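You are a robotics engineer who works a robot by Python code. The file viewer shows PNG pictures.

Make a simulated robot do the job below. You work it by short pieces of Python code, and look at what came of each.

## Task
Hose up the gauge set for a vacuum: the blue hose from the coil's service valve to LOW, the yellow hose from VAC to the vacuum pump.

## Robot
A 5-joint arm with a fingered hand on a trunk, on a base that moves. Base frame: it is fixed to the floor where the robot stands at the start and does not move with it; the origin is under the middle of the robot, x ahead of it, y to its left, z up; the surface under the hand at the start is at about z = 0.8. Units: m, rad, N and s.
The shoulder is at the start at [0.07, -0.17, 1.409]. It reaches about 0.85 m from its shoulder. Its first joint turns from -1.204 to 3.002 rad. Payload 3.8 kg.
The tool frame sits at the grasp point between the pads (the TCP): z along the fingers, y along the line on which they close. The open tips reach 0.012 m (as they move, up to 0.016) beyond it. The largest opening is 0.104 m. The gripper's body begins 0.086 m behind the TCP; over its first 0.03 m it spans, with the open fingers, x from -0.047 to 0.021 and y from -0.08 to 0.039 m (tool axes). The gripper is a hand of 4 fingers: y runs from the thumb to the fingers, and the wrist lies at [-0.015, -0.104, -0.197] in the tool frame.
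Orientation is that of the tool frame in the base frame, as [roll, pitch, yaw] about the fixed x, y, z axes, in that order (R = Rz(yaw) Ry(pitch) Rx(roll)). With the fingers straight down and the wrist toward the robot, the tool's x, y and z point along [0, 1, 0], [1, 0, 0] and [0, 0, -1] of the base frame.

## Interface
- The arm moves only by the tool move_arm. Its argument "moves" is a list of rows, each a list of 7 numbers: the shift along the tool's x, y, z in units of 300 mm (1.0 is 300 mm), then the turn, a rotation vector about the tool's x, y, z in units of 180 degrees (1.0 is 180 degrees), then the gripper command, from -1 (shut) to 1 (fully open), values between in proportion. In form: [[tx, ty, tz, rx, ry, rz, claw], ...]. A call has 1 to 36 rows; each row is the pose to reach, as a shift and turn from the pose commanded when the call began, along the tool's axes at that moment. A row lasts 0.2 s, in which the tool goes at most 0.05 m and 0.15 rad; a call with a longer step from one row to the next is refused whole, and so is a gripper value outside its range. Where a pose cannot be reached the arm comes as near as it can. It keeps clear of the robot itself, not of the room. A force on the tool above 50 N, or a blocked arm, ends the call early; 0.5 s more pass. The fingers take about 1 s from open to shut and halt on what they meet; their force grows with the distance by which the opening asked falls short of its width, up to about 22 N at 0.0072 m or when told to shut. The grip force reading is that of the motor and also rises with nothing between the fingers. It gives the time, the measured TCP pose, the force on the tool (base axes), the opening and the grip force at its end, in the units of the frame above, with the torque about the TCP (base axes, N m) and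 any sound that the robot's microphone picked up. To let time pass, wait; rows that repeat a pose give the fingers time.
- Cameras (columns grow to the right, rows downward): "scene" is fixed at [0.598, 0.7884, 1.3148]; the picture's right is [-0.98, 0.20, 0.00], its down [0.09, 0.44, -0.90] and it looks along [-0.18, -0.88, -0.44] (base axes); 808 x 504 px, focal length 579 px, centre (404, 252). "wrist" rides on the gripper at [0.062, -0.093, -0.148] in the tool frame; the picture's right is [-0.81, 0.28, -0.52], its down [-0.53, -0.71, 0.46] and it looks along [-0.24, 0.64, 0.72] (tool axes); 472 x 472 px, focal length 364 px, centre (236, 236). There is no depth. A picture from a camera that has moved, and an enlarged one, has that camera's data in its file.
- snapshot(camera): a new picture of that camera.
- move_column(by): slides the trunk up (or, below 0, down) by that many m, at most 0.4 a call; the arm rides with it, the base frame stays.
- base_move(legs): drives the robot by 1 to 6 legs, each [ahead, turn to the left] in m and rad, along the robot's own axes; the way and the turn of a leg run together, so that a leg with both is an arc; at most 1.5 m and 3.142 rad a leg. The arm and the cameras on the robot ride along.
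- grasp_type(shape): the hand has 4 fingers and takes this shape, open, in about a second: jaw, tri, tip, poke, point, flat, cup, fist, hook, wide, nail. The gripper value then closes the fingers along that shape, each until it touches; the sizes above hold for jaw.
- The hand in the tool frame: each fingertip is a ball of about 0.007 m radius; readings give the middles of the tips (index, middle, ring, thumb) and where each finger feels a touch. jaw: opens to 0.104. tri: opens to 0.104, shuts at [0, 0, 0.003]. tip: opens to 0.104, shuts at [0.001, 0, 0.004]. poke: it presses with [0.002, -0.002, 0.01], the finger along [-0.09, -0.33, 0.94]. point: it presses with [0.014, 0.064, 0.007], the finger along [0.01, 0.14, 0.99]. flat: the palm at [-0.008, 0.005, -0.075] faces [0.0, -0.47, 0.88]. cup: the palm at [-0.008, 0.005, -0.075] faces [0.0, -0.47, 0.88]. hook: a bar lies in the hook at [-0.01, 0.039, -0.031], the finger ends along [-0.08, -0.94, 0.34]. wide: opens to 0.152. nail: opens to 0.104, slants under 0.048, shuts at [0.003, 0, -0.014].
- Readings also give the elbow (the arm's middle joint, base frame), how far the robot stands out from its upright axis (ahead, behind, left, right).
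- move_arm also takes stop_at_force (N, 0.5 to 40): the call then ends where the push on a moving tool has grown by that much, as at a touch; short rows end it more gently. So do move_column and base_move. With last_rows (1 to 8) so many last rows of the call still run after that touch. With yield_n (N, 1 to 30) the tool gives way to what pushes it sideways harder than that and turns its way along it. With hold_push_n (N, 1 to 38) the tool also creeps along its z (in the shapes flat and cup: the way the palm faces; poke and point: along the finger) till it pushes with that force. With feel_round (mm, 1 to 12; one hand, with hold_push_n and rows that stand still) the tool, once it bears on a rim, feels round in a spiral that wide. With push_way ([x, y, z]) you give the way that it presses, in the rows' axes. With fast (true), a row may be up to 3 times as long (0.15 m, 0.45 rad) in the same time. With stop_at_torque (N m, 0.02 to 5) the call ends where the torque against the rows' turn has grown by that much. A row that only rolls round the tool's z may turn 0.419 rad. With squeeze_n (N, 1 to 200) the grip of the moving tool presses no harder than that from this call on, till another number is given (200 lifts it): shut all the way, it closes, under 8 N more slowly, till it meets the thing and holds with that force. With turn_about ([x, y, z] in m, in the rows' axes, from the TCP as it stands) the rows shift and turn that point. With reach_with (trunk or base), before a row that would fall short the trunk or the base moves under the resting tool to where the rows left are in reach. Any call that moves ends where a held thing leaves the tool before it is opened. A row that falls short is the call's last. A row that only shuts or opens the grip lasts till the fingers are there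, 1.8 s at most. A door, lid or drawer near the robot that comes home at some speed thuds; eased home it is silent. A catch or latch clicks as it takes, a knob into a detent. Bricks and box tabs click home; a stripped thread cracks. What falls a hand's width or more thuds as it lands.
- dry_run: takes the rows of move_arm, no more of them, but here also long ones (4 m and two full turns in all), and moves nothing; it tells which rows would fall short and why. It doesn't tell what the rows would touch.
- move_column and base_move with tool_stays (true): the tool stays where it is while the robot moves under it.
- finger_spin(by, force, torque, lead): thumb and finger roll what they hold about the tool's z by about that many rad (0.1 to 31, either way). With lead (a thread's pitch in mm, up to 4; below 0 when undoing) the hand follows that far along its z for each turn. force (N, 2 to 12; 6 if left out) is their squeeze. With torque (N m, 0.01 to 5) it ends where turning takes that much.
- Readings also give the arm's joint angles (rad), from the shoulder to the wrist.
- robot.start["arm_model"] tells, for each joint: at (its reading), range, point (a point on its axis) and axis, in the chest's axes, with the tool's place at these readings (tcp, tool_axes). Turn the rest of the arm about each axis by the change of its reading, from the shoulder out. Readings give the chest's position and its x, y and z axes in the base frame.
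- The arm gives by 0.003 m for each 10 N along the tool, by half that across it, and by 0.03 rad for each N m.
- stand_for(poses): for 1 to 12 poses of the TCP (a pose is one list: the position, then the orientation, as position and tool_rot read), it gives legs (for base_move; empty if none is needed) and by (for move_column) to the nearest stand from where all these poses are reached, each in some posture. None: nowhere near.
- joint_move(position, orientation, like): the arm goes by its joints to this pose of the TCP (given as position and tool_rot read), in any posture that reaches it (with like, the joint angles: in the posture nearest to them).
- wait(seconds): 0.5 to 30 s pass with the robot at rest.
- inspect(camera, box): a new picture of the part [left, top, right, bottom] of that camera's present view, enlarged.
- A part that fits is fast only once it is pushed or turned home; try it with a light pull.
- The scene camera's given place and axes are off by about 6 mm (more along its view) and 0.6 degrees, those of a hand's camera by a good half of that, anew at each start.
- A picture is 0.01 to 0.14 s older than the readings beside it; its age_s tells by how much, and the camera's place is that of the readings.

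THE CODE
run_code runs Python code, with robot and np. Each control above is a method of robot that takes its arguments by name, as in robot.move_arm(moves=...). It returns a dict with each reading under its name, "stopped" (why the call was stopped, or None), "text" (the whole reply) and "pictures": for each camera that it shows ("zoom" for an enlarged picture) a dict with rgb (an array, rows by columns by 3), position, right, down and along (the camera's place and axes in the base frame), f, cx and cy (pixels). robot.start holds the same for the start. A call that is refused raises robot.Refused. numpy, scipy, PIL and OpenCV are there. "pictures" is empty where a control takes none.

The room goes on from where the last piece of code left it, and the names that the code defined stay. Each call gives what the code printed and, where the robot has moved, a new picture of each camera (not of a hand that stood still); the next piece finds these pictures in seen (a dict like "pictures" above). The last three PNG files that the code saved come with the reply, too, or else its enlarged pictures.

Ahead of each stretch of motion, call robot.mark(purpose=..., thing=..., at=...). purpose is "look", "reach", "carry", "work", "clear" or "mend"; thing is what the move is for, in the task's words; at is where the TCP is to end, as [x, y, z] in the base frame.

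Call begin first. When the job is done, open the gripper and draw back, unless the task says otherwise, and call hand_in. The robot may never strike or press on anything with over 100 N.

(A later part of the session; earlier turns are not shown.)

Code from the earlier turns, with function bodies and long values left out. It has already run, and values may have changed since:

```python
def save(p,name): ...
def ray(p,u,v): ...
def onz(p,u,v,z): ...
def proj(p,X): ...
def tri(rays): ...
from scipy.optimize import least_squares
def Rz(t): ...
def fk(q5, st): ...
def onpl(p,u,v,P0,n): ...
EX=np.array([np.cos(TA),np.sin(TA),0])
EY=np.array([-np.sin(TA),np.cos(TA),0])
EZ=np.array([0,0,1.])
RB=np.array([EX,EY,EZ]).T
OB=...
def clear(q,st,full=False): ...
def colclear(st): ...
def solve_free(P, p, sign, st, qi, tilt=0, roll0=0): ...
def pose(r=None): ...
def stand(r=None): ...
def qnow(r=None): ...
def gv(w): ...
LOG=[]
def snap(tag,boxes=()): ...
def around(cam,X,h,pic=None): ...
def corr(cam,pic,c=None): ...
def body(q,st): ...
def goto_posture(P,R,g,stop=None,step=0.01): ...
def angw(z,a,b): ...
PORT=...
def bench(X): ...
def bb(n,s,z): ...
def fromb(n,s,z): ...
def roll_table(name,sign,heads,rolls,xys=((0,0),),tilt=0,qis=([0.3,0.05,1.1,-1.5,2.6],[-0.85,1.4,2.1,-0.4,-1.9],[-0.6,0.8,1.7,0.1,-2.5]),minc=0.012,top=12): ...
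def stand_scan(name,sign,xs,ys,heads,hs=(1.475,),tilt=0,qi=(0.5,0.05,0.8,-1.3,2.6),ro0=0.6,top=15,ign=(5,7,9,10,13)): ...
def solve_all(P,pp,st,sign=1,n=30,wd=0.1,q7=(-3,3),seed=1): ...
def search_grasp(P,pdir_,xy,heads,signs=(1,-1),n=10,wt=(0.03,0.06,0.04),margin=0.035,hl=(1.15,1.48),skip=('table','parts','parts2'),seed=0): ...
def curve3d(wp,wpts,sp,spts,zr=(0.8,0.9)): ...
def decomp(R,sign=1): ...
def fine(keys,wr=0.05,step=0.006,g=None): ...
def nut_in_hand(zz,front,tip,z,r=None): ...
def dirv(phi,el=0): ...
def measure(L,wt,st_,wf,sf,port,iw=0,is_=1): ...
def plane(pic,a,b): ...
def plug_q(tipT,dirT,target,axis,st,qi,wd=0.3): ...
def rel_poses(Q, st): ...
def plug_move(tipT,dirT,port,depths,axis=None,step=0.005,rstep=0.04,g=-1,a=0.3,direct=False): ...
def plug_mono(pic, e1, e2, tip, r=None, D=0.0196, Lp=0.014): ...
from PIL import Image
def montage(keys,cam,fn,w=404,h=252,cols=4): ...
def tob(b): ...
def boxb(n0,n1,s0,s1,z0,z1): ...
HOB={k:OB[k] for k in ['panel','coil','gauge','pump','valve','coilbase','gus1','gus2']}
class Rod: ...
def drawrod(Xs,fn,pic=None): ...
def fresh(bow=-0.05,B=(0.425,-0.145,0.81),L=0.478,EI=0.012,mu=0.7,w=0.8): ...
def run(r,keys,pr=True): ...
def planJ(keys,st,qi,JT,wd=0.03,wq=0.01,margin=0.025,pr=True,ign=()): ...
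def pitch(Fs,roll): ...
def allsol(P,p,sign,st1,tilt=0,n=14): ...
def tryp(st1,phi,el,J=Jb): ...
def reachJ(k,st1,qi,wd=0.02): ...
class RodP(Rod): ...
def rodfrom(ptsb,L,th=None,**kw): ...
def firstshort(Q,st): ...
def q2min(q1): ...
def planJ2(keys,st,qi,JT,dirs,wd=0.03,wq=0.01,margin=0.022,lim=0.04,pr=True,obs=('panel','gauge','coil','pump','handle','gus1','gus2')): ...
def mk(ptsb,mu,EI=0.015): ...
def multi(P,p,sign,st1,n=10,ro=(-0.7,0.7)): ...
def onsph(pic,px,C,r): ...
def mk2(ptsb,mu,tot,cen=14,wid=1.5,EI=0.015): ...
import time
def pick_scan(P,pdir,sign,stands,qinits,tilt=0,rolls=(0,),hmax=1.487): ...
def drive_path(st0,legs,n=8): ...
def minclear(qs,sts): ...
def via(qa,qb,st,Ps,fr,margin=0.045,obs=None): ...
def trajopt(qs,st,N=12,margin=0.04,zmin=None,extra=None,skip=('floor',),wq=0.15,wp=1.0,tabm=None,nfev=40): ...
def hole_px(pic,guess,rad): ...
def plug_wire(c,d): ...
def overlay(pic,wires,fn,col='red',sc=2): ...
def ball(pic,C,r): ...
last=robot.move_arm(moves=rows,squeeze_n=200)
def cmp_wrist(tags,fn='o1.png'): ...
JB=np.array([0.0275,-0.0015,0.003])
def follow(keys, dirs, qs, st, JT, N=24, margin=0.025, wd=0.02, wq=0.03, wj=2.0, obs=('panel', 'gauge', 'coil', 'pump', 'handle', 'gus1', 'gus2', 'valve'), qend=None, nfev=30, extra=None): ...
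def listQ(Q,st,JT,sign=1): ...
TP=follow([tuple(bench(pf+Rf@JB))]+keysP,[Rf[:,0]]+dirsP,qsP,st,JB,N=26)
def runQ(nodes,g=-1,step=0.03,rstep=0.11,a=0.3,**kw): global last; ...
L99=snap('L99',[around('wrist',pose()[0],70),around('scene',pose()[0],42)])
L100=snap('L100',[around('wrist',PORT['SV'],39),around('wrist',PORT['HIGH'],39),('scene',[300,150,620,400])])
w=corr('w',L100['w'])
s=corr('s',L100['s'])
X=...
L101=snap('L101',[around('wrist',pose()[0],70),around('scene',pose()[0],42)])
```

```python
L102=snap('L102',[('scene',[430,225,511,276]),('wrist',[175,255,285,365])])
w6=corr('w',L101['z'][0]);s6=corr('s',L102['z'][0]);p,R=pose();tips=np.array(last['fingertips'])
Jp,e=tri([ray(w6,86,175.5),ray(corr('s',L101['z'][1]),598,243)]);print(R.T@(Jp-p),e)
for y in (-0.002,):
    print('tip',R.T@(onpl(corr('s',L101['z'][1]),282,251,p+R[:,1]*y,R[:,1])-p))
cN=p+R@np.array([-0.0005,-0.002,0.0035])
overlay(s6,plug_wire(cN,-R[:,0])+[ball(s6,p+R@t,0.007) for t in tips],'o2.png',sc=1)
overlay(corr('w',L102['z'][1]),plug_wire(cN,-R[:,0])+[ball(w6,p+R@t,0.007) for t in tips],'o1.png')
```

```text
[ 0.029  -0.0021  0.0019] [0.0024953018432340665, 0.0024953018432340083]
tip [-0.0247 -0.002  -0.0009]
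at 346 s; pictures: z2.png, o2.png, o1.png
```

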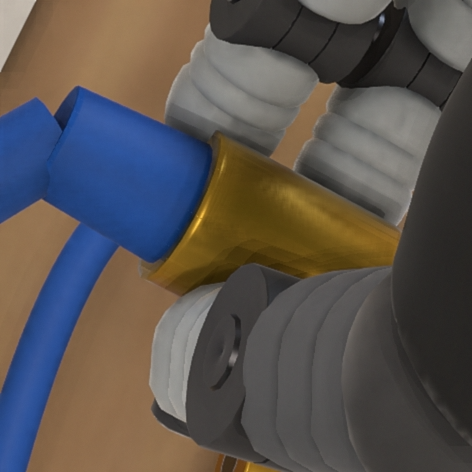

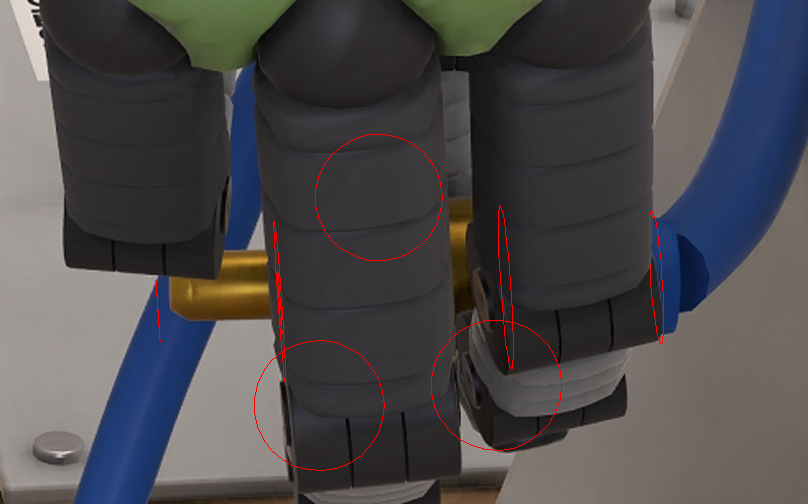

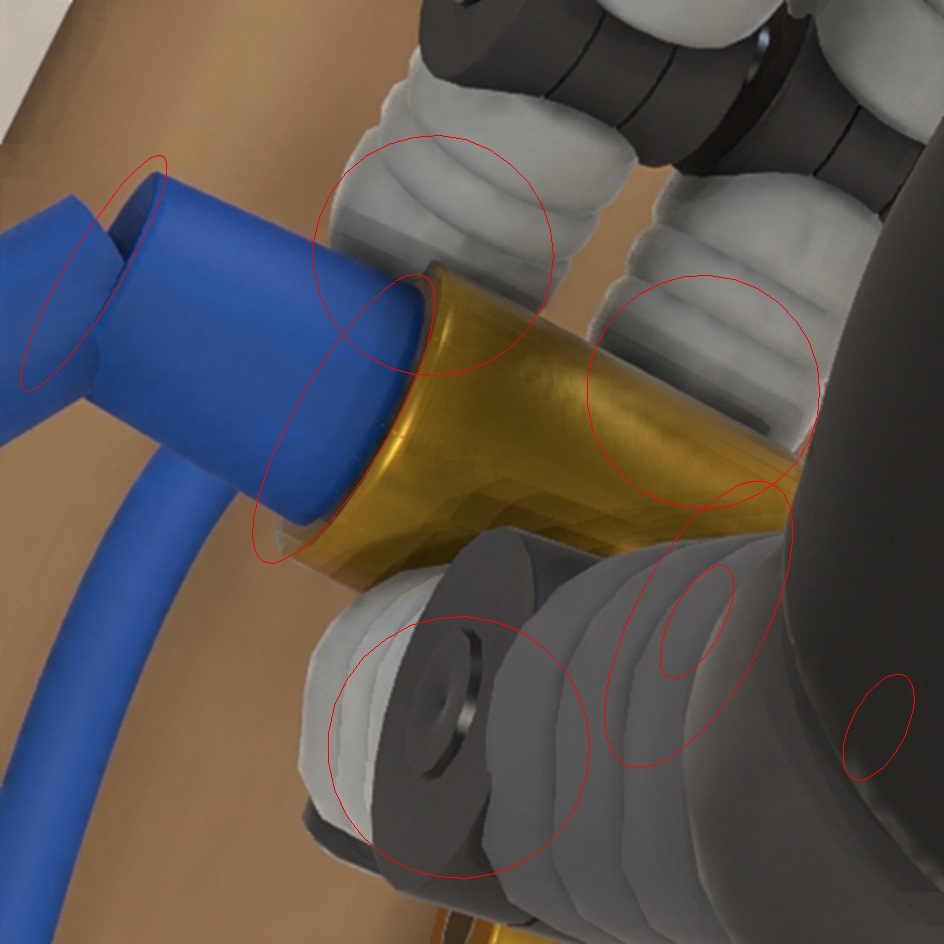

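```python
robot.mark(purpose='carry',thing='blue hose, free end',at=[float(v) for v in PORT['SV']-EX*0.034])
ok=runQ(TP[17:22],step=0.022,rstep=0.11,hold=True)
L103=snap('L103',[around('wrist',pose()[0],70),('scene',[330,200,650,400])]);cmp_wrist(['L98','L101','L103'])
```

```text
12 rows; end [0.4353 0.205  0.8948] [ 0.71 -0.18  0.47 -1.16 -1.34] {'panel': (0.024, 3), 'gauge': (0.029, 6), 'gus2': (0.036, 9)}
every row is in reach
{'t': 348.6, 'stopped': 'stopped in row 13: the held thing left the tool; the commanded pose is now the measured one', 'position': [0.4367, 0.2154, 0.8974], 'tool_rot': [-2.64, 0.015, -2.625], 'force': [-0.1, 0.1, 0.7], 'moment': [-0.02, 0.01, 0.02], 'gripper_width': 0.004, 'gripper_force': 19.5, 'joint angles': [0.721, -0.183, 0.0, 0.464, 0.0, -1.145, -1.319], 'chest position': [-0.0376, -0.0695, 1.4831], 'robot x, y, heading': [-0.0393, -0.0682, 0.645]}
fingertips: [[0.0068, 0.0056, 0.0033], [-0.0085, 0.0025, 0.0004], [-0.0249, -0.0046, -0.0651], [0.0005, -0.002, -0.0003]]
joints allow a turn about the tool's z of: [0.0, 0.0]
stopped in row 13: the held thing left the tool; the commanded pose is now the measured one
at 349 s; pictures: scene, wrist, z1.png, z2.png, o1.png
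```

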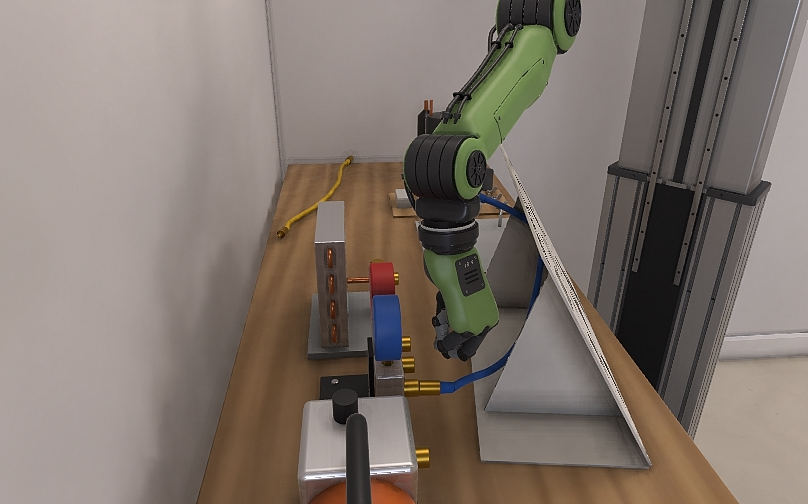

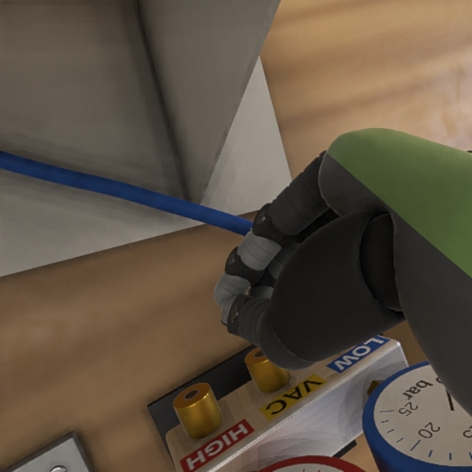

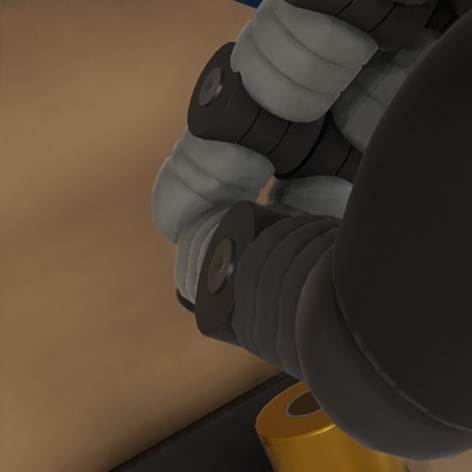

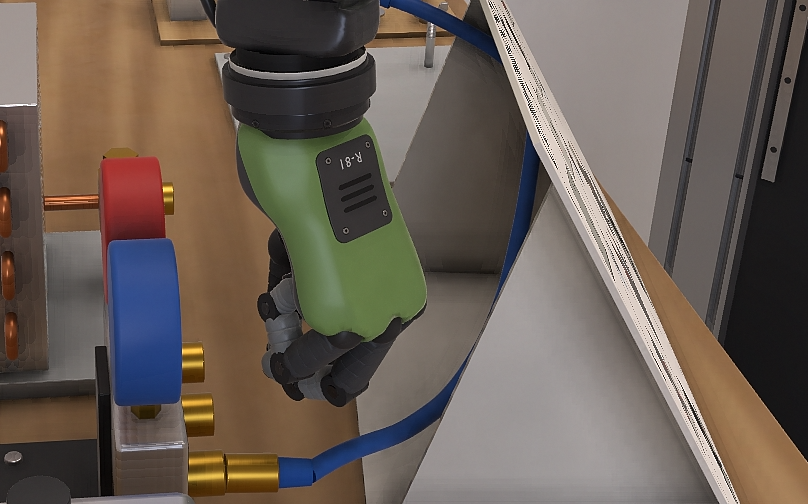

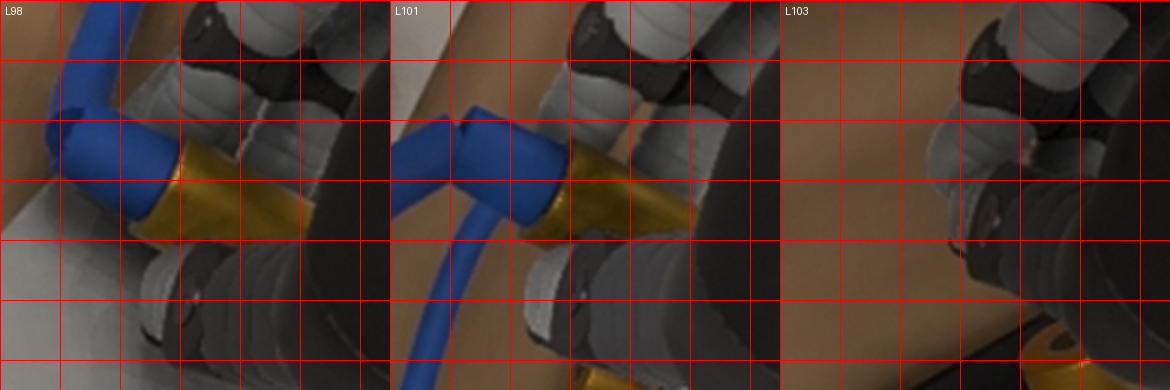

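```python
L104=snap('L104',[('scene',[440,380,700,504]),('scene',[420,130,620,330])])
save(L104['s'],'s.png')
s=corr('s',L104['s'])
for a,b in [((489,493),(481,461)),((664,490),(650,467))]:
    A=bench(onz(s,*a,0.803));B=bench(onz(s,*b,0.803));print(A,B,B-A)
print(last['text'])
```

```text
[0.3828 0.4104 0.803 ] [0.3817 0.3652 0.803 ] [-0.0012 -0.0451  0.    ]
[0.1928 0.4253 0.803 ] [0.1926 0.393  0.803 ] [-0.0002 -0.0323  0.    ]
t: 348.6
position: [0.4367, 0.2154, 0.8974]
tool_rot: [-2.64, 0.015, -2.625]
force: [-0.1, 0.1, 0.7]
moment: [-0.02, 0.01, 0.02]
gripper_width: 0.004
gripper_force: 19.5
shape: tri
fingertips: [[0.0068, 0.0056, 0.0033], [-0.0085, 0.0025, 0.0004], [-0.0249, -0.0046, -0.0651], [0.0005, -0.002, -0.0003]]
joint angles: [0.721, -0.183, 0.0, 0.464, 0.0, -1.145, -1.319]
elbow: [0.2786, 0.0346, 1.2511]
joints allow a turn about the tool's z of: [0.0, 0.0]
trunk travel left (down, up): [-0.935, 0.005]
robot x, y, heading: [-0.0393, -0.0682, 0.645]
stands out: [0.604, 0.272, 0.309, 0.309]
chest position: [-0.0376, -0.0695, 1.4831]
chest axes: [[0.7977, 0.6031, -0.0001], [-0.6031, 0.7977, 0.0], [0.0001, 0.0001, 1.0]]
stopped in row 13: the held thing left the tool; the commanded pose is now the measured one
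at 349 s; pictures: z1.png, z2.png, s.png
```

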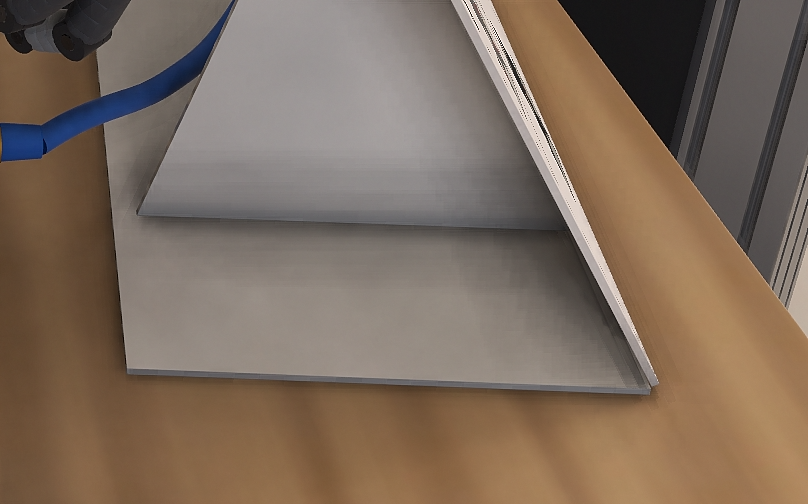

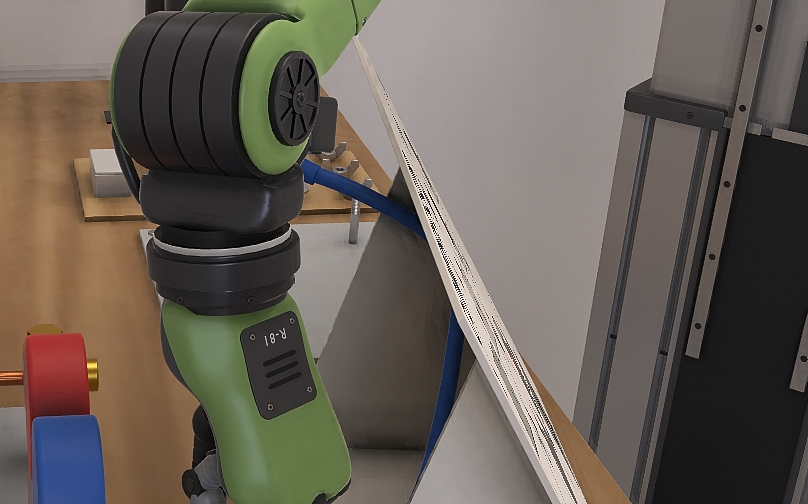

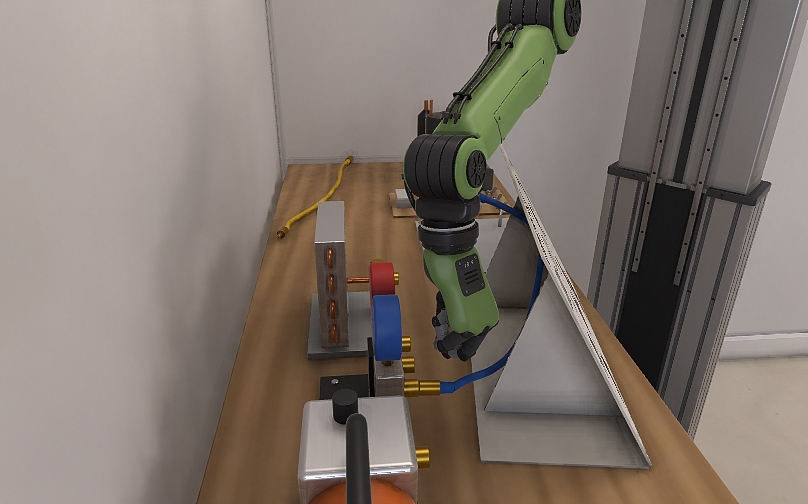

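```python
print({k:(bench(v[0]).round(3),v[1]) for k,v in HOB.items()})
OB0={k:tuple(np.copy(x) for x in v) for k,v in OB.items()};HOB0={k:tuple(np.copy(x) for x in v) for k,v in HOB.items()}
s_old=corr('s',L99['s']);s=corr('s',L104['s']);z1=corr('s',L104['z'][0])
Zold=robot.inspect(camera='scene',box=[440,380,700,504])['pictures']['zoom']
im=Image.new('RGB',(1600,1000));im.paste(Image.fromarray(L99['s']['rgb']).crop((430,130,700,504)).resize((722,1000),Image.LANCZOS),(0,0));im.paste(Image.fromarray(L104['s']['rgb']).crop((430,130,700,504)).resize((722,1000),Image.LANCZOS),(800,0));im.save('o1.png')
```

```text
{'panel': (array([0.249, 0.211, 0.934]), array([0.15 , 0.21 , 0.003])), 'coil': (array([0.547, 0.066, 0.892]), array([0.021 , 0.086 , 0.0915])), 'gauge': (array([0.489, 0.27 , 0.894]), array([0.0215, 0.073 , 0.0935])), 'pump': (array([0.52 , 0.479, 0.851]), array([0.05 , 0.121, 0.051])), 'valve': (array([0.48 , 0.048, 0.852]), array([0.016, 0.016, 0.052])), 'coilbase': (array([0.523, 0.064, 0.807]), array([0.067, 0.086, 0.007])), 'gus1': (array([0.271, 0.082, 0.889]), array([0.115, 0.003, 0.05 ])), 'gus2': (array([0.287, 0.333, 0.889]), array([0.115, 0.003, 0.05 ])), 'ports': (array([0.459, 0.266, 0.87 ]), array([0.011 , 0.0535, 0.0095])), 'svport': (array([0.459, 0.047, 0.87 ]), array([0.011 , 0.009 , 0.0095])), 'pport': (array([0.459, 0.42 , 0.87 ]), array([0.011 , 0.009 , 0.0095]))}
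at 349 s; pictures: o1.png
```

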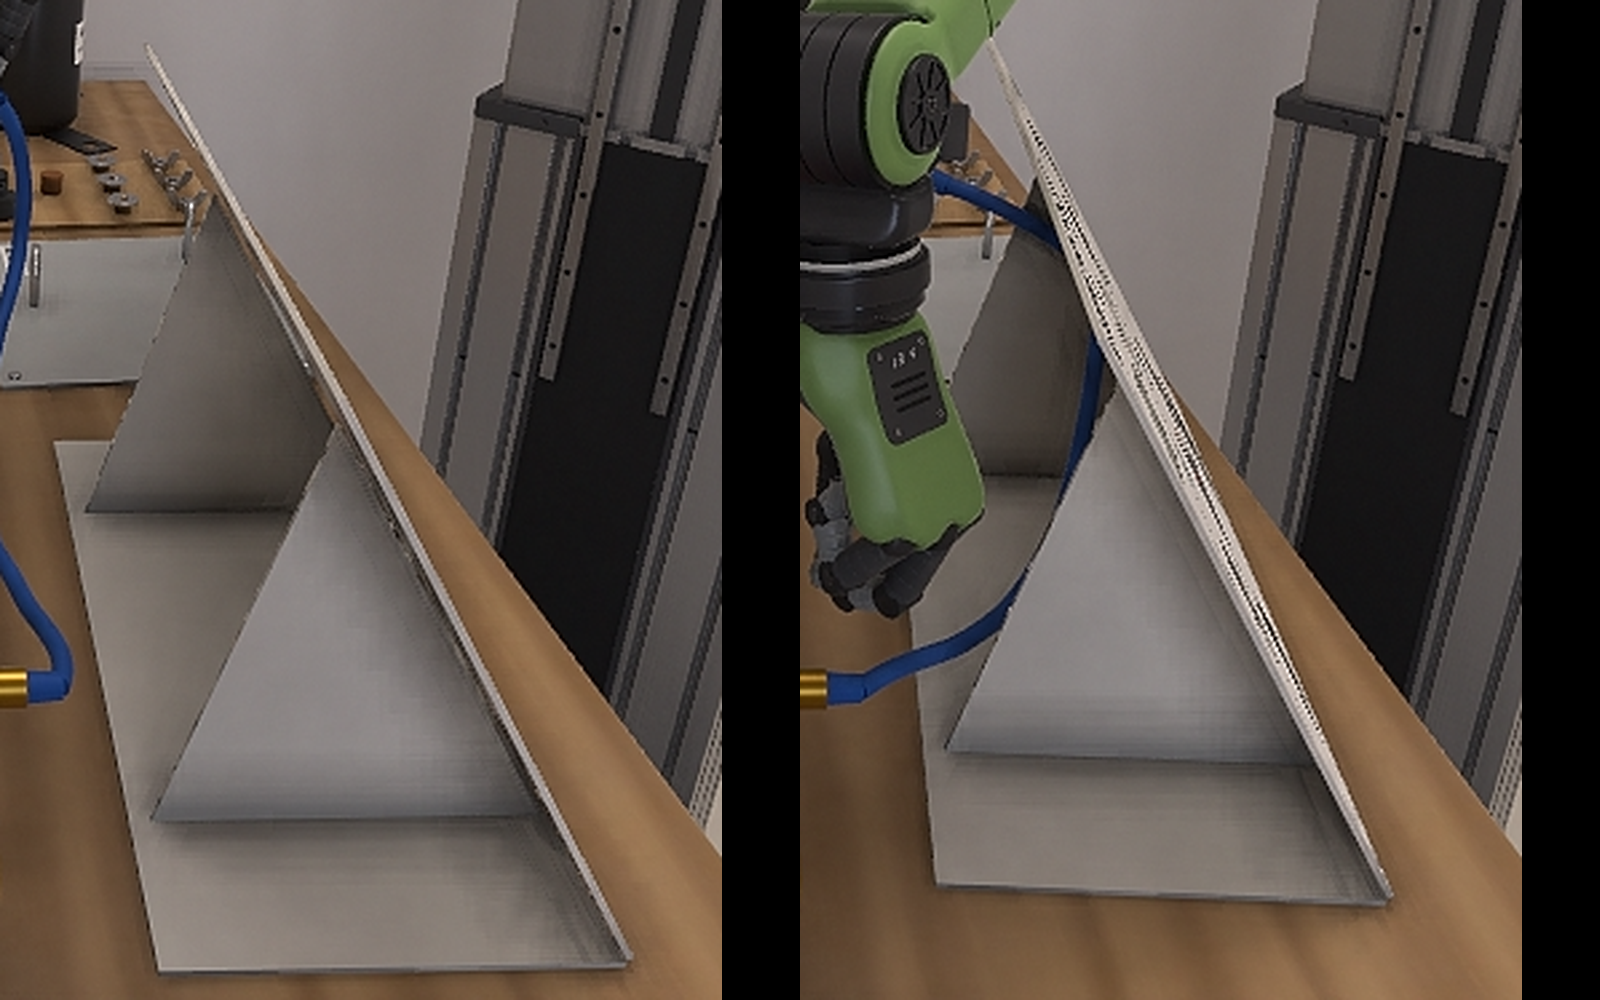

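```python
old=[((489.5,493.1),0.802),((664.9,492),0.802),((487.2,436.7),0.804),((485.3,146.8),1.064)];new=[(481.2,461),(649.9,467.7),(484.6,410.5),(501,144.2)]
PANPTS=[onz(s_old,*a,z) for a,z in old];print([bench(x).round(3) for x in PANPTS])
PC=OB0['panel'][0]*[1,1,0]
def pan_T(x):
    Rr=Rz(x[2]);return Rr,PC+np.array([x[0],x[1],0])-Rr@PC
def fit_pan(s,new,idx=None):
    idx=idx or range(len(new))
    def f(x):
        Rr,t=pan_T(x);return np.concatenate([proj(s,Rr@PANPTS[i]+t)-np.array(n) for i,n in zip(idx,new)])
    r=least_squares(f,[0,0,0]);print('shift (n,s) mm',(bench(np.r_[r.x[:2],0])*1e3)[:2].round(1),'turn deg',np.degrees(r.x[2]).round(1),'res',r.fun.round(1));return r.x
def set_pan(x):
    Rr,t=pan_T(x)
    for D,D0 in ((OB,OB0),(HOB,HOB0)):
        for k in ('panel','gus1','gus2'):
            c,h,A=D0[k];D[k]=(Rr@c+t,h,Rr@A)
    print('gusset feet',[bench(Rr@fromb(*f_)+t).round(3) for f_ in ((0.347,0.077,0.804),(0.366,0.327,0.804))],'top corner',bench(Rr@PANPTS[3]+t).round(3))
xp=fit_pan(s,new);set_pan(xp)
w=corr('w',L104['w'])
X=curve3d(w,[(250,228),(200,215),(150,200),(100,185),(50,172),(2,160)],s,[(445,389),(465,381),(490,371),(505,360),(515,345),(530,305),(538,280),(540,258),(535,235),(525,218),(510,209),(495,202),(483,198)],zr=(0.8,1.06))
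print(np.array([bench(x) for x in X]).round(3))
for px in [(540,258),(525,218),(483,198)]:
    o,d=ray(s,*px);print(px,[bench(o+d*((sv-bench(o)[1])/(d@EY))).round(3) for sv in (0.12,0.08,0.04,0.0)])
print(clear(qnow(),stand(),True))
```

```text
[array([0.382, 0.41 , 0.802]), array([0.193, 0.427, 0.802]), array([0.366, 0.329, 0.804]), array([ 0.308, -0.007,  1.064])]
shift (n,s) mm [-16.2 -35.5] turn deg -4.5 res [-0.  -0.7  0.3  1.6  0.3  0.2 -0.7 -4.9]
gusset feet [array([0.32 , 0.034, 0.804]), array([0.359, 0.282, 0.804])] top corner [ 0.275 -0.047  1.064]
[0.4089 0.2511 0.8617] 0.3
[0.3881 0.231  0.8496] 0.3
[0.3658 0.2109 0.8383] 0.2
[0.3439 0.1901 0.8313] 0.1
[0.3243 0.1693 0.827 ] 0.2
[0.3091 0.1508 0.8313] 0.2
[[0.381 0.291 0.862]
 [0.363 0.269 0.85 ]
 [0.343 0.247 0.838]
 [0.323 0.224 0.831]
 [0.305 0.201 0.827]
 [0.292 0.181 0.831]]
(540, 258) [array([0.249, 0.12 , 0.934]), array([0.234, 0.08 , 0.913]), array([0.219, 0.04 , 0.892]), array([0.204, 0.   , 0.871])]
(525, 218) [array([0.277, 0.12 , 0.998]), array([0.264, 0.08 , 0.98 ]), array([0.25 , 0.04 , 0.963]), array([ 0.237, -0.   ,  0.945])]
(483, 198) [array([0.338, 0.12 , 1.03 ]), array([0.328, 0.08 , 1.014]), array([0.319, 0.04 , 0.999]), array([ 0.309, -0.   ,  0.983])]
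{'panel': (0.032, 3), 'gauge': (0.03, 6), 'gus2': (0.036, 9)}
at 349 s; pictures: none, as the robot has not moved
```

```python
L105=snap('L105',[('scene',[455,170,545,226])])
B,rr=body(qnow(),stand());print([(i,bench(B[i]).round(3).tolist(),proj(s,B[i]).round().tolist()) for i in (0,1,2,3,4,17,19,21)])
```

```text
[(0, [0.421, 0.266, 1.121], [442.0, 170.0]), (1, [0.418, 0.27, 1.09], [444.0, 199.0]), (2, [0.417, 0.273, 1.061], [445.0, 225.0]), (3, [0.365, 0.209, 1.078], [479.0, 188.0]), (4, [0.365, 0.206, 1.087], [480.0, 180.0]), (17, [0.336, 0.149, 1.196], [499.0, 76.0]), (19, [0.378, 0.207, 1.159], [472.0, 120.0]), (21, [0.421, 0.266, 1.121], [442.0, 169.0])]
at 349 s; pictures: z1.png
```

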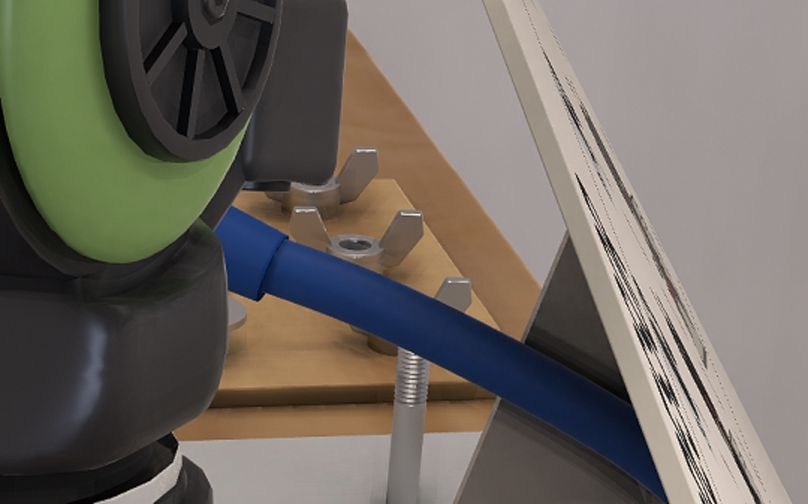

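```python
def blue_width(pic,u,v0,v1):
    im=pic['rgb'].astype(float);col=im[v0:v1,u-1:u+2].mean(1);m=(col[:,2]>1.45*col[:,0]+3);ii=np.where(m)[0];return (ii.min()+v0,ii.max()+v0+1)
z=L105['z'][0];print(z['f'])
E=[(u,)+blue_width(z,u,200,500) for u in (300,350,400,450,500,550,600)];print(E)
E=np.array(E,float);sl=np.gradient((E[:,1]+E[:,2])/2,E[:,0]);wd=(E[:,2]-E[:,1])*np.cos(np.arctan(sl));print(wd/z['f'])
z=L104['z'][0];print(z['f'])
E=[(u,)+blue_width(z,u,40,200) for u in (60,80,100,120,140,160)];E=np.array(E,float);sl=np.gradient((E[:,1]+E[:,2])/2,E[:,0]);wd=(E[:,2]-E[:,1])*np.cos(np.arctan(sl))
dep=(fromb(0.381,0.291,0.862)-s['position'])@s['along'];print(wd/z['f']*dep,dep)
for sv in (0.17,0.08,0.04,0,-0.05):
    o,d=ray(s,483,198);X=o+d*((sv-bench(o)[1])/(d@EY));print(sv,bench(X).round(3),(X-s['position'])@s['along'])
```

```text
5200.5
[(300, np.int64(244), np.int64(304)), (350, np.int64(263), np.int64(324)), (400, np.int64(284), np.int64(346)), (450, np.int64(308), np.int64(370)), (500, np.int64(333), np.int64(397)), (550, np.int64(360), np.int64(424)), (600, np.int64(389), np.int64(454))]
[0.0107 0.0109 0.0109 0.0107 0.0109 0.0107 0.0108]
1800.2
[0.0102 0.0096 0.0095 0.0096 0.009  0.0092] 0.70622317190344
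0.17 [0.351 0.17  1.05 ] 0.7333132450704773
0.08 [0.328 0.08  1.014] 0.8312099696136256
0.04 [0.319 0.04  0.999] 0.8747196249661359
0 [ 0.309 -0.     0.983] 0.9182292803186461
-0.05 [ 0.296 -0.05   0.963] 0.972616349509284
at 349 s; pictures: none, as the robot has not moved
```

```python
t0=time.time()
cN=fromb(0.345,0.035,1.011)
for s3 in [(-0.038,-0.07,37),(-0.038,-0.07,50),(-0.038,-0.07,60),(-0.11,-0.18,59),(-0.11,-0.18,45),(-0.08,-0.13,59),(-0.08,-0.13,48),(-0.11,-0.12,50),(-0.08,-0.13,70),(-0.05,-0.2,59)]:
    st_=(s3[0],s3[1],np.radians(s3[2]),1.483);print(s3,round(colclear(st_),3))
    for el in (22,10,0):
        for q,ro in allsol(cN,dirv(-15,el),1,st_,n=8):
            if q[1]>q2min(q[0]): print('    grasp el',el,q.round(2),'roll',round(np.degrees(ro)),{k:v for k,v in clear(q,st_,True).items() if v[0]<0.035})
    for dd in (0.04,0.0125):
        for q,ro in allsol(PORT['SV']-EX*dd,EX,1,st_,n=6):
            print('    SV',dd,q.round(2),'roll',round(np.degrees(ro)),'q2ok' if q[1]>q2min(q[0]) else 'Q2!',{k:v for k,v in clear(q,st_,True).items() if v[0]<0.035})
print(time.time()-t0)
```

```text
(-0.038, -0.07, 37) 0.11
    grasp el 22 [-0.55  0.07  2.23 -1.14  2.45] roll 60 {'panel': (-0.011, 6)}
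    grasp el 10 [-0.34  0.05  2.24 -1.67  2.48] roll 46 {'panel': (0.003, 8)}
    SV 0.04 [ 0.02  0.09  1.47 -1.57  2.31] roll 30 q2ok {'panel': (0.014, 18)}
    SV 0.0125 [ 0.1   0.12  1.37 -1.58  2.3 ] roll 28 q2ok {'panel': (0.022, 17), 'valve': (0.021, 12)}
(-0.038, -0.07, 50) 0.082
    grasp el 10 [-0.33  0.21  2.26 -1.95  2.78] roll 31 {'panel': (-0.004, 8)}
    SV 0.04 [ 0.    0.22  1.45 -1.75  2.51] roll 16 q2ok {'panel': (0.017, 17)}
    SV 0.0125 [ 0.07  0.25  1.34 -1.75  2.49] roll 14 q2ok {'panel': (0.028, 16), 'valve': (0.022, 12)}
(-0.038, -0.07, 60) 0.059
    SV 0.04 [ 0.02  0.29  1.32 -1.91  2.63] roll 1 q2ok {'panel': (0.017, 18)}
    SV 0.0125 [ 0.09  0.32  1.21 -1.88  2.59] roll -1 q2ok {'panel': (0.031, 17), 'coil': (0.03, 3), 'valve': (0.021, 9)}
(-0.11, -0.18, 59) 0.122
    grasp el 22 [-0.38  0.36  2.11 -1.3   3.  ] roll 57 {'panel': (-0.009, 6)}
    SV 0.04 [ 0.38  0.26  0.89 -1.67  2.55] roll 11 q2ok {'panel': (0.032, 18)}
    SV 0.0125 [ 0.47  0.29  0.73 -1.59  2.52] roll 11 q2ok {'valve': (0.022, 12)}
(-0.11, -0.18, 45) 0.155
    grasp el 22 [-0.26  0.09  2.02 -1.16  2.57] roll 64 {'panel': (-0.015, 6)}
    grasp el 10 [-0.04  0.07  1.97 -1.71  2.61] roll 46 {'panel': (0.003, 8)}
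    SV 0.04 [ 0.36  0.11  1.01 -1.49  2.41] roll 28 q2ok {'panel': (0.031, 18)}
    SV 0.0125 [ 0.46  0.14  0.84 -1.44  2.39] roll 27 q2ok {'valve': (0.021, 12)}
(-0.08, -0.13, 59) 0.097
    SV 0.04 [ 0.21  0.28  1.12 -1.79  2.58] roll 7 q2ok {'panel': (0.023, 18)}
    SV 0.0125 [ 0.29  0.31  0.99 -1.75  2.54] roll 6 q2ok {'valve': (0.023, 12)}
(-0.08, -0.13, 48) 0.123
    grasp el 22 [-0.46  0.21  2.16 -1.15  2.73] roll 62 {'panel': (-0.013, 6)}
    grasp el 10 [-0.15  0.15  2.11 -1.86  2.7 ] roll 38 {'panel': (-0.002, 8)}
    SV 0.04 [ 0.19  0.17  1.23 -1.64  2.46] roll 22 q2ok {'panel': (0.022, 17)}
    SV 0.0125 [ 0.28  0.2   1.11 -1.62  2.43] roll 20 q2ok {'valve': (0.021, 12)}
(-0.11, -0.12, 50) 0.149
    grasp el 22 [-0.37  0.3   2.14 -1.38  2.82] roll 53 {'panel': (-0.004, 6)}
    SV 0.04 [ 0.27  0.23  1.09 -1.65  2.45] roll 17 q2ok {'panel': (0.025, 18)}
    SV 0.0125 [ 0.36  0.26  0.95 -1.6   2.42] roll 16 q2ok {'valve': (0.021, 12)}
(-0.08, -0.13, 70) 0.074
    SV 0.04 [ 0.28  0.37  0.83 -1.88  2.65] roll -10 q2ok {'panel': (0.014, 18), 'gauge': (0.015, 4)}
    SV 0.0125 [ 0.35  0.4   0.7  -1.8   2.61] roll -9 q2ok {'panel': (0.033, 18), 'coil': (0.02, 3), 'gauge': (0.016, 4), 'valve': (0.017, 9)}
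(-0.05, -0.2, 59) 0.06
    grasp el 22 [-0.62  0.28  1.94 -0.32  2.95] roll 91 {'panel': (0.017, 6)}
    grasp el 10 [-0.19  0.15  2.13 -1.82  2.89] roll 42 {'panel': (-0.0, 8)}
    SV 0.04 [ 0.23  0.18  1.16 -1.72  2.63] roll 16 q2ok {'panel': (0.032, 17)}
    SV 0.0125 [ 0.31  0.21  1.03 -1.7   2.6 ] roll 14 q2ok {'valve': (0.021, 12)}
13.664871215820312
at 349 s; pictures: none, as the robot has not moved
```

```python
st=stand()
for h in (1.483,1.43):
  st_=np.r_[st[:3],h]
  for ph in (-30,-15,0):
    for el in (22,14):
        q,ro,e=solve_free(cN,dirv(ph,el),-1,st_,np.array([0,0.1,2,-1.7,-0.6]),0,0.5)
        print(h,ph,el,q.round(2),round(np.degrees(ro)),round(e,4),{k:v for k,v in clear(q,st_,True).items() if v[0]<0.04})
# replay of the descent with the stand at its old place
set_pan(np.zeros(3))
hp2=[(0.403,0.311,0.8705),(0.409,0.25,0.855),(0.415,0.192,0.848),(0.419,0.159,0.848),(0.417,0.115,0.852),(0.411,0.065,0.865),(0.404,0.025,0.877),(0.394,-0.009,0.89),(0.375,-0.022,0.946),(0.377,-0.016,0.983),(0.383,-0.011,1.013),(0.394,-0.008,1.034)]
print(np.linalg.norm(np.diff(np.array(hp2),axis=0),axis=1).sum())
r=mk2(hp2,0.7,60)
kk=[tuple(bench(fk(q,st)[0]+fk(q,st)[1]@JB).round(3).tolist()) for q in TP[8:22]]
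Xs,out=run(r,kk)
for q,o in zip(TP[8:22],out): print((fk(q,st)[1].T@fromb(*o[-1])).round(2))
drawrod(Xs[9:],'rod.png',s);set_pan(xp)
```

```text
1.483 -30 22 [-0.5   0.01  2.25 -0.95 -0.54] -4 0.0 {'panel': (0.007, 11)}
1.483 -30 14 [-0.33  0.01  2.24 -1.36 -0.45] 8 0.0 {'panel': (0.023, 11)}
1.483 -15 22 [-0.37 -0.02  2.25 -1.29 -0.77] 10 0.0 {'panel': (0.008, 7)}
1.483 -15 14 [-0.22 -0.01  2.19 -1.58 -0.7 ] 19 0.0 {'panel': (0.017, 7)}
1.483 0 22 [-0.3  -0.04  2.23 -1.44 -1.01] 19 0.0 {'panel': (-0.001, 7)}
1.483 0 14 [-0.18 -0.03  2.17 -1.66 -0.96] 25 0.0 {'panel': (0.006, 7)}
1.43 -30 22 [-0.47  0.01  2.42 -1.15 -0.54] -4 0.0 {'panel': (0.007, 11)}
1.43 -30 14 [-0.26  0.02  2.39 -1.58 -0.45] 9 0.0 {'panel': (0.023, 11)}
1.43 -15 22 [-0.31 -0.02  2.41 -1.5  -0.77] 10 0.0 {'panel': (0.008, 7)}
1.43 -15 14 [-0.15 -0.01  2.33 -1.79 -0.7 ] 19 0.0 {'panel': (0.017, 7)}
1.43 0 22 [-0.24 -0.04  2.38 -1.65 -1.01] 19 0.0 {'panel': (-0.001, 7)}
1.43 0 14 [-0.11 -0.03  2.31 -1.87 -0.96] 24 0.0 {'panel': (0.006, 7)}
gusset feet [array([0.347, 0.077, 0.804]), array([0.366, 0.327, 0.804])] top corner [ 0.308 -0.007  1.064]
0.4845025997522223
(0.395, 0.023, 1.053) F [-0.01 -0.39 -0.07] max|Fz| 0.12 min n 0.394
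(0.392, 0.058, 1.066) F [-0.01 -0.44 -0.01] max|Fz| 0.07 min n 0.392
(0.386, 0.094, 1.074) F [-0.01 -0.48  0.05] max|Fz| 0.05 min n 0.386
(0.381, 0.13, 1.079) F [-0.03 -0.5   0.12] max|Fz| 0.12 min n 0.377
(0.376, 0.167, 1.081) F [-0.06 -0.51  0.2 ] max|Fz| 0.2 min n 0.367
(0.372, 0.205, 1.08) F [-0.1  -0.48  0.3 ] max|Fz| 0.3 min n 0.353
(0.368, 0.244, 1.075) F [-0.15 -0.43  0.39] max|Fz| 0.39 min n 0.334
(0.365, 0.279, 1.063) F [-0.17 -0.41  0.46] max|Fz| 0.46 min n 0.325
(0.366, 0.303, 1.038) F [-0.19 -0.36  0.58] max|Fz| 0.58 min n 0.327
(0.37, 0.312, 1.001) F [-0.25 -0.32  0.68] max|Fz| 0.68 min n 0.315
(0.376, 0.308, 0.962) F [-0.42 -0.36  0.73] max|Fz| 0.73 min n 0.285
(0.382, 0.292, 0.929) F [-0.63 -0.53  0.7 ] max|Fz| 0.73 min n 0.261
(0.389, 0.264, 0.91) F [-0.13 -0.81  0.78] max|Fz| 0.8 min n 0.287
(0.392, 0.23, 0.893) F [ 0.41 -0.93  0.59] max|Fz| 0.76 min n 0.296
[-0.27 -0.25  0.14]
[-0.3 -0.3  0.1]
[-0.31 -0.36  0.05]
[-0.27 -0.44  0.01]
[-0.21 -0.51 -0.04]
[-0.1  -0.56 -0.1 ]
[ 0.03 -0.57 -0.17]
[ 0.11 -0.59 -0.23]
[ 0.19 -0.58 -0.35]
[ 0.29 -0.56 -0.47]
[ 0.47 -0.56 -0.55]
[ 0.75 -0.57 -0.54]
[ 0.49 -0.93 -0.42]
[ 0.21 -1.15 -0.03]
gusset feet [array([0.32 , 0.034, 0.804]), array([0.359, 0.282, 0.804])] top corner [ 0.275 -0.047  1.064]
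at 349 s; pictures: rod.png
```

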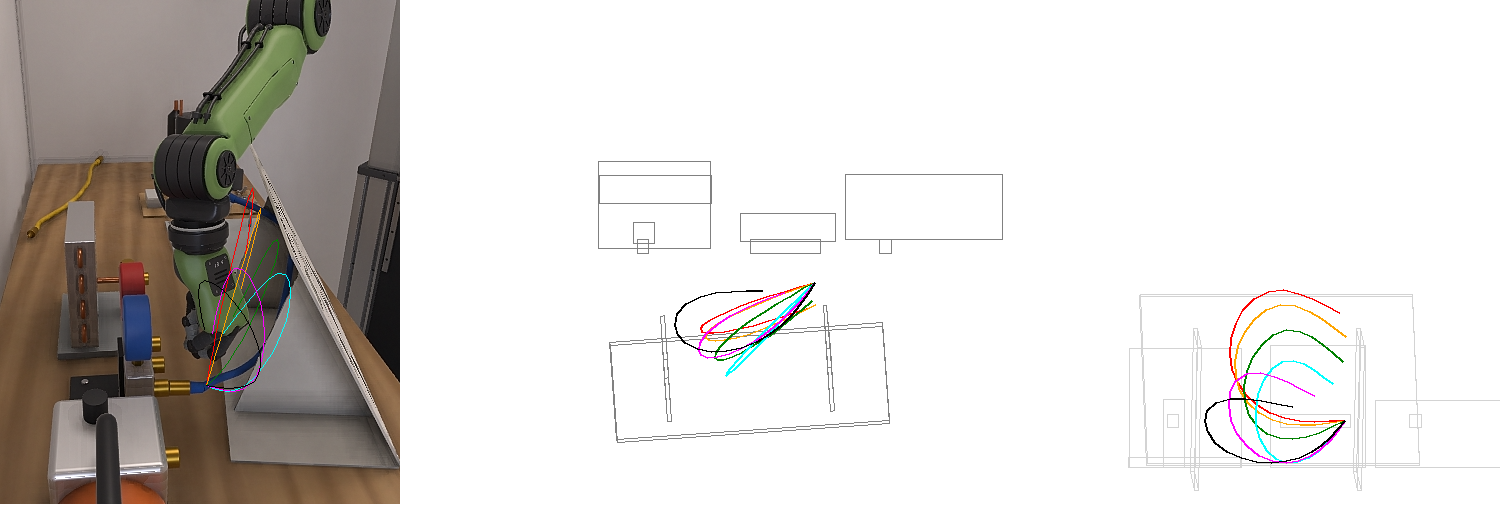

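```python
t0=time.time();res=[]
for x in (-0.14,-0.09,-0.04):
  for y in (-0.28,-0.21,-0.14,-0.07):
    for hd in (30,40,50,60):
      for h in (1.483,):
        st_=(x,y,np.radians(hd),h)
        if colclear(st_)<0.02: continue
        qv,rv,e=solve_free(PORT['SV']-EX*0.0125,EX,1,st_,np.array([0.3,0.2,1.0,-1.6,2.5]),0,0.3)
        if e>3e-4 or qv[2]<0.35 or qv[1]<q2min(qv[0]) or abs(qv[3])>1.95: continue
        qv2,rv2,e=solve_free(PORT['SV']-EX*0.04,EX,1,st_,qv,0,0.3);cv=min(v[0] for k,v in clear(qv2,st_,True).items() if k!='table')
        for el in (22,10,0):
          for qi,r0 in (((-0.6,0.25,1.95,-0.3,2.7),1.55),((-0.5,0.2,1.6,0.4,2.7),1.9)):
            q,ro,e=solve_free(cN,dirv(-15,el),1,st_,np.array(qi),0,r0)
            if e<3e-4 and q[1]>q2min(q[0]) and abs(q[4])<2.96 and ro>1.0:
                cc=clear(q,st_)
                res.append((round(cc,3),(x,y,hd),el,q.round(2).tolist(),round(np.degrees(ro)),'SV roll',round(np.degrees(rv)),cv))
res.sort(key=lambda a:-a[0]);seen_=set()
for a in res:
    k=(a[1],a[2],a[4])
    if k in seen_: continue
    seen_.add(k)
    if len(seen_)<30: print(a)
print(time.time()-t0)
```

```text
(np.float64(0.022), (-0.04, -0.21, 60), 22, [-0.62, 0.25, 1.9, -0.22, 2.93], 95, 'SV roll', 14, 0.033)
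(np.float64(0.014), (-0.04, -0.28, 60), 22, [-0.44, 0.09, 1.9, -0.49, 2.77], 90, 'SV roll', 21, 0.043)
(np.float64(0.006), (-0.09, -0.21, 40), 10, [-0.09, -0.09, 1.96, -1.46, 2.47], 59, 'SV roll', 35, 0.033)
(np.float64(0.006), (-0.04, -0.21, 50), 10, [-0.28, -0.01, 2.13, -1.43, 2.66], 59, 'SV roll', 28, 0.03)
(np.float64(0.004), (-0.09, -0.28, 50), 10, [-0.04, -0.03, 1.89, -1.42, 2.66], 60, 'SV roll', 31, 0.045)
(np.float64(0.002), (-0.09, -0.28, 60), 22, [-0.34, 0.2, 1.91, -0.73, 2.87], 82, 'SV roll', 19, 0.047)
(np.float64(0.002), (-0.04, -0.28, 60), 10, [-0.23, 0.06, 2.06, -1.37, 2.87], 62, 'SV roll', 21, 0.043)
(np.float64(0.001), (-0.04, -0.28, 50), 22, [-0.33, -0.13, 1.91, -0.75, 2.45], 81, 'SV roll', 34, 0.044)
(np.float64(-0.003), (-0.04, -0.28, 50), 10, [-0.21, -0.12, 1.98, -1.21, 2.59], 69, 'SV roll', 34, 0.044)
(np.float64(-0.005), (-0.09, -0.28, 50), 22, [-0.21, -0.02, 1.87, -0.88, 2.55], 77, 'SV roll', 31, 0.045)
(np.float64(-0.007), (-0.04, -0.21, 50), 22, [-0.46, -0.0, 2.06, -0.83, 2.56], 76, 'SV roll', 28, 0.03)
(np.float64(-0.009), (-0.14, -0.14, 40), 22, [-0.17, 0.11, 1.99, -1.31, 2.51], 57, 'SV roll', 28, 0.031)
(np.float64(-0.011), (-0.04, -0.07, 30), 22, [-0.47, -0.06, 2.19, -1.17, 2.23], 60, 'SV roll', 34, 0.011)
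(np.float64(-0.011), (-0.04, -0.07, 40), 22, [-0.58, 0.13, 2.24, -1.12, 2.55], 60, 'SV roll', 25, 0.016)
(np.float64(-0.012), (-0.09, -0.14, 50), 22, [-0.43, 0.24, 2.14, -1.18, 2.79], 61, 'SV roll', 18, 0.025)
(np.float64(-0.013), (-0.14, -0.21, 50), 22, [-0.17, 0.18, 1.95, -1.23, 2.7], 62, 'SV roll', 24, 0.042)
(np.float64(-0.013), (-0.14, -0.14, 30), 22, [-0.11, -0.07, 1.91, -1.23, 2.24], 62, 'SV roll', 36, 0.032)
(np.float64(-0.014), (-0.09, -0.14, 40), 22, [-0.33, 0.04, 2.08, -1.17, 2.47], 63, 'SV roll', 29, 0.022)
(np.float64(-0.015), (-0.09, -0.14, 30), 22, [-0.26, -0.14, 2.01, -1.16, 2.18], 65, 'SV roll', 38, 0.023)
(np.float64(-0.015), (-0.04, -0.14, 50), 22, [-0.6, 0.16, 2.16, -0.87, 2.73], 71, 'SV roll', 21, 0.022)
(np.float64(-0.016), (-0.09, -0.21, 40), 22, [-0.24, -0.1, 1.95, -1.03, 2.36], 70, 'SV roll', 35, 0.033)
(np.float64(-0.016), (-0.09, -0.21, 50), 22, [-0.33, 0.1, 2.02, -1.02, 2.66], 70, 'SV roll', 25, 0.033)
(np.float64(-0.017), (-0.04, -0.14, 40), 22, [-0.48, -0.05, 2.14, -1.03, 2.39], 67, 'SV roll', 32, 0.02)
12.336026430130005
at 349 s; pictures: none, as the robot has not moved
```

```python
st=stand()
OB['plugB']=(fromb(0.335,0.04,1.006),np.array([0.04,0.015,0.02]),RB)
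dP=dirv(-20,14)
qpre,ro,e=solve_free(cN+dP*0.075+EZ*0.008,dP,-1,st,np.array([-0.2,0,2.1,-1.6,-0.6]),0,0.3);print(qpre,np.degrees(ro),bench(fk(qpre,st)[0]),clear(qpre,st,True))
qs=via(qnow(),qpre,st,[fromb(0.415,0.235,0.95),fromb(0.42,0.16,1.02)],[0.25,0.6],margin=0.03)
T=trajopt(qs,st,margin=0.035,zmin=lambda u:0.897+min(0.35*u,0.13))
listQ(T,st,np.zeros(3),-1)
```

```text
[ 0.0286  0.1343  2.0443 -1.8313 -0.5778] 29.564230662075047 [0.4155 0.0171 1.0371] {'plugB': (0.038, 9)}
0 [ 0.72 -0.18  0.46 -1.14 -1.32] [0.413 0.256 0.898] [29.4, 0.7, 28.7] {'panel': (0.032, 3), 'gauge': (0.03, 6)}
1 [ 0.69 -0.18  0.62 -1.33 -1.26] [0.413 0.247 0.925] [26.1, -3.1, 29.7] {}
2 [ 0.66 -0.17  0.77 -1.5  -1.2 ] [0.413 0.236 0.953] [22.5, -5.7, 30.8] {}
3 [ 0.63 -0.16  0.93 -1.65 -1.14] [0.415 0.224 0.981] [18.7, -7.2, 31.8] {}
4 [ 0.6  -0.15  1.08 -1.76 -1.08] [0.417 0.209 1.006] [14.5, -7.4, 32.7] {}
5 [ 0.56 -0.13  1.22 -1.85 -1.02] [0.42  0.193 1.025] [10.0, -6.6, 33.5] {}
6 [ 0.51 -0.11  1.35 -1.9  -0.96] [0.421 0.174 1.035] [5.5, -4.9, 33.9] {}
7 [ 0.45 -0.08  1.47 -1.93 -0.91] [0.422 0.154 1.04 ] [1.1, -2.8, 34.0] {}
8 [ 0.39 -0.05  1.58 -1.94 -0.85] [0.422 0.132 1.041] [-3.1, -0.3, 33.8] {}
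9 [ 0.32 -0.02  1.69 -1.93 -0.79] [0.422 0.11  1.041] [-7.2, 2.4, 33.2] {}
10 [ 0.25  0.02  1.78 -1.92 -0.74] [0.421 0.087 1.04 ] [-10.9, 5.2, 32.4] {}
11 [ 0.18  0.05  1.88 -1.89 -0.69] [0.42  0.064 1.038] [-14.3, 8.2, 31.3] {}
12 [ 0.1   0.09  1.96 -1.87 -0.63] [0.418 0.041 1.038] [-17.4, 11.1, 30.0] {}
13 [ 0.03  0.13  2.04 -1.83 -0.58] [0.416 0.017 1.037] [-20.0, 14.0, 28.6] {}
at 349 s; pictures: none, as the robot has not moved
```

```python
robot.mark(purpose='mend',thing='blue hose, free end',at=[float(v) for v in fk(qpre,st)[0]])
ok=runQ(T[1:],g=lambda n:np.interp(np.arange(n),[0,n*0.35,n*0.85],[-1,-1,gv(0.04)]),step=0.03)
L106=snap('L106',[around('wrist',cN,70),around('scene',cN,42),around('wrist',PORT['SV'],39)])
```

```text
14 rows; end [ 0.4152 -0.0249  1.0371] [ 0.03  0.13  2.04 -1.83 -0.58] {'panel': (0.037, 3), 'gauge': (0.031, 6), 'gus2': (0.038, 9), 'plugB': (0.038, 9)}
every row is in reach
{'t': 352.4, 'stopped': None, 'position': [0.4157, -0.0229, 1.0376], 'tool_rot': [-2.627, 0.243, 2.797], 'force': [0.2, 0.2, 0.5], 'moment': [-0.03, -0.03, -0.02], 'gripper_width': 0.038, 'gripper_force': 0.1, 'joint angles': [0.033, 0.131, 0.0, 2.047, 0.0, -1.84, -0.583], 'chest position': [-0.0376, -0.0698, 1.4831], 'robot x, y, heading': [-0.0393, -0.0682, 0.645]}
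fingertips: [[0.009, 0.0266, 0.0042], [-0.0092, 0.027, 0.0041], [-0.0247, -0.0069, -0.0552], [-0.0004, -0.0281, 0.0025]]
joints allow a turn about the tool's z of: [0.0, 0.0]
at 352 s; pictures: scene, wrist, z1.png, z2.png, z3.png
```

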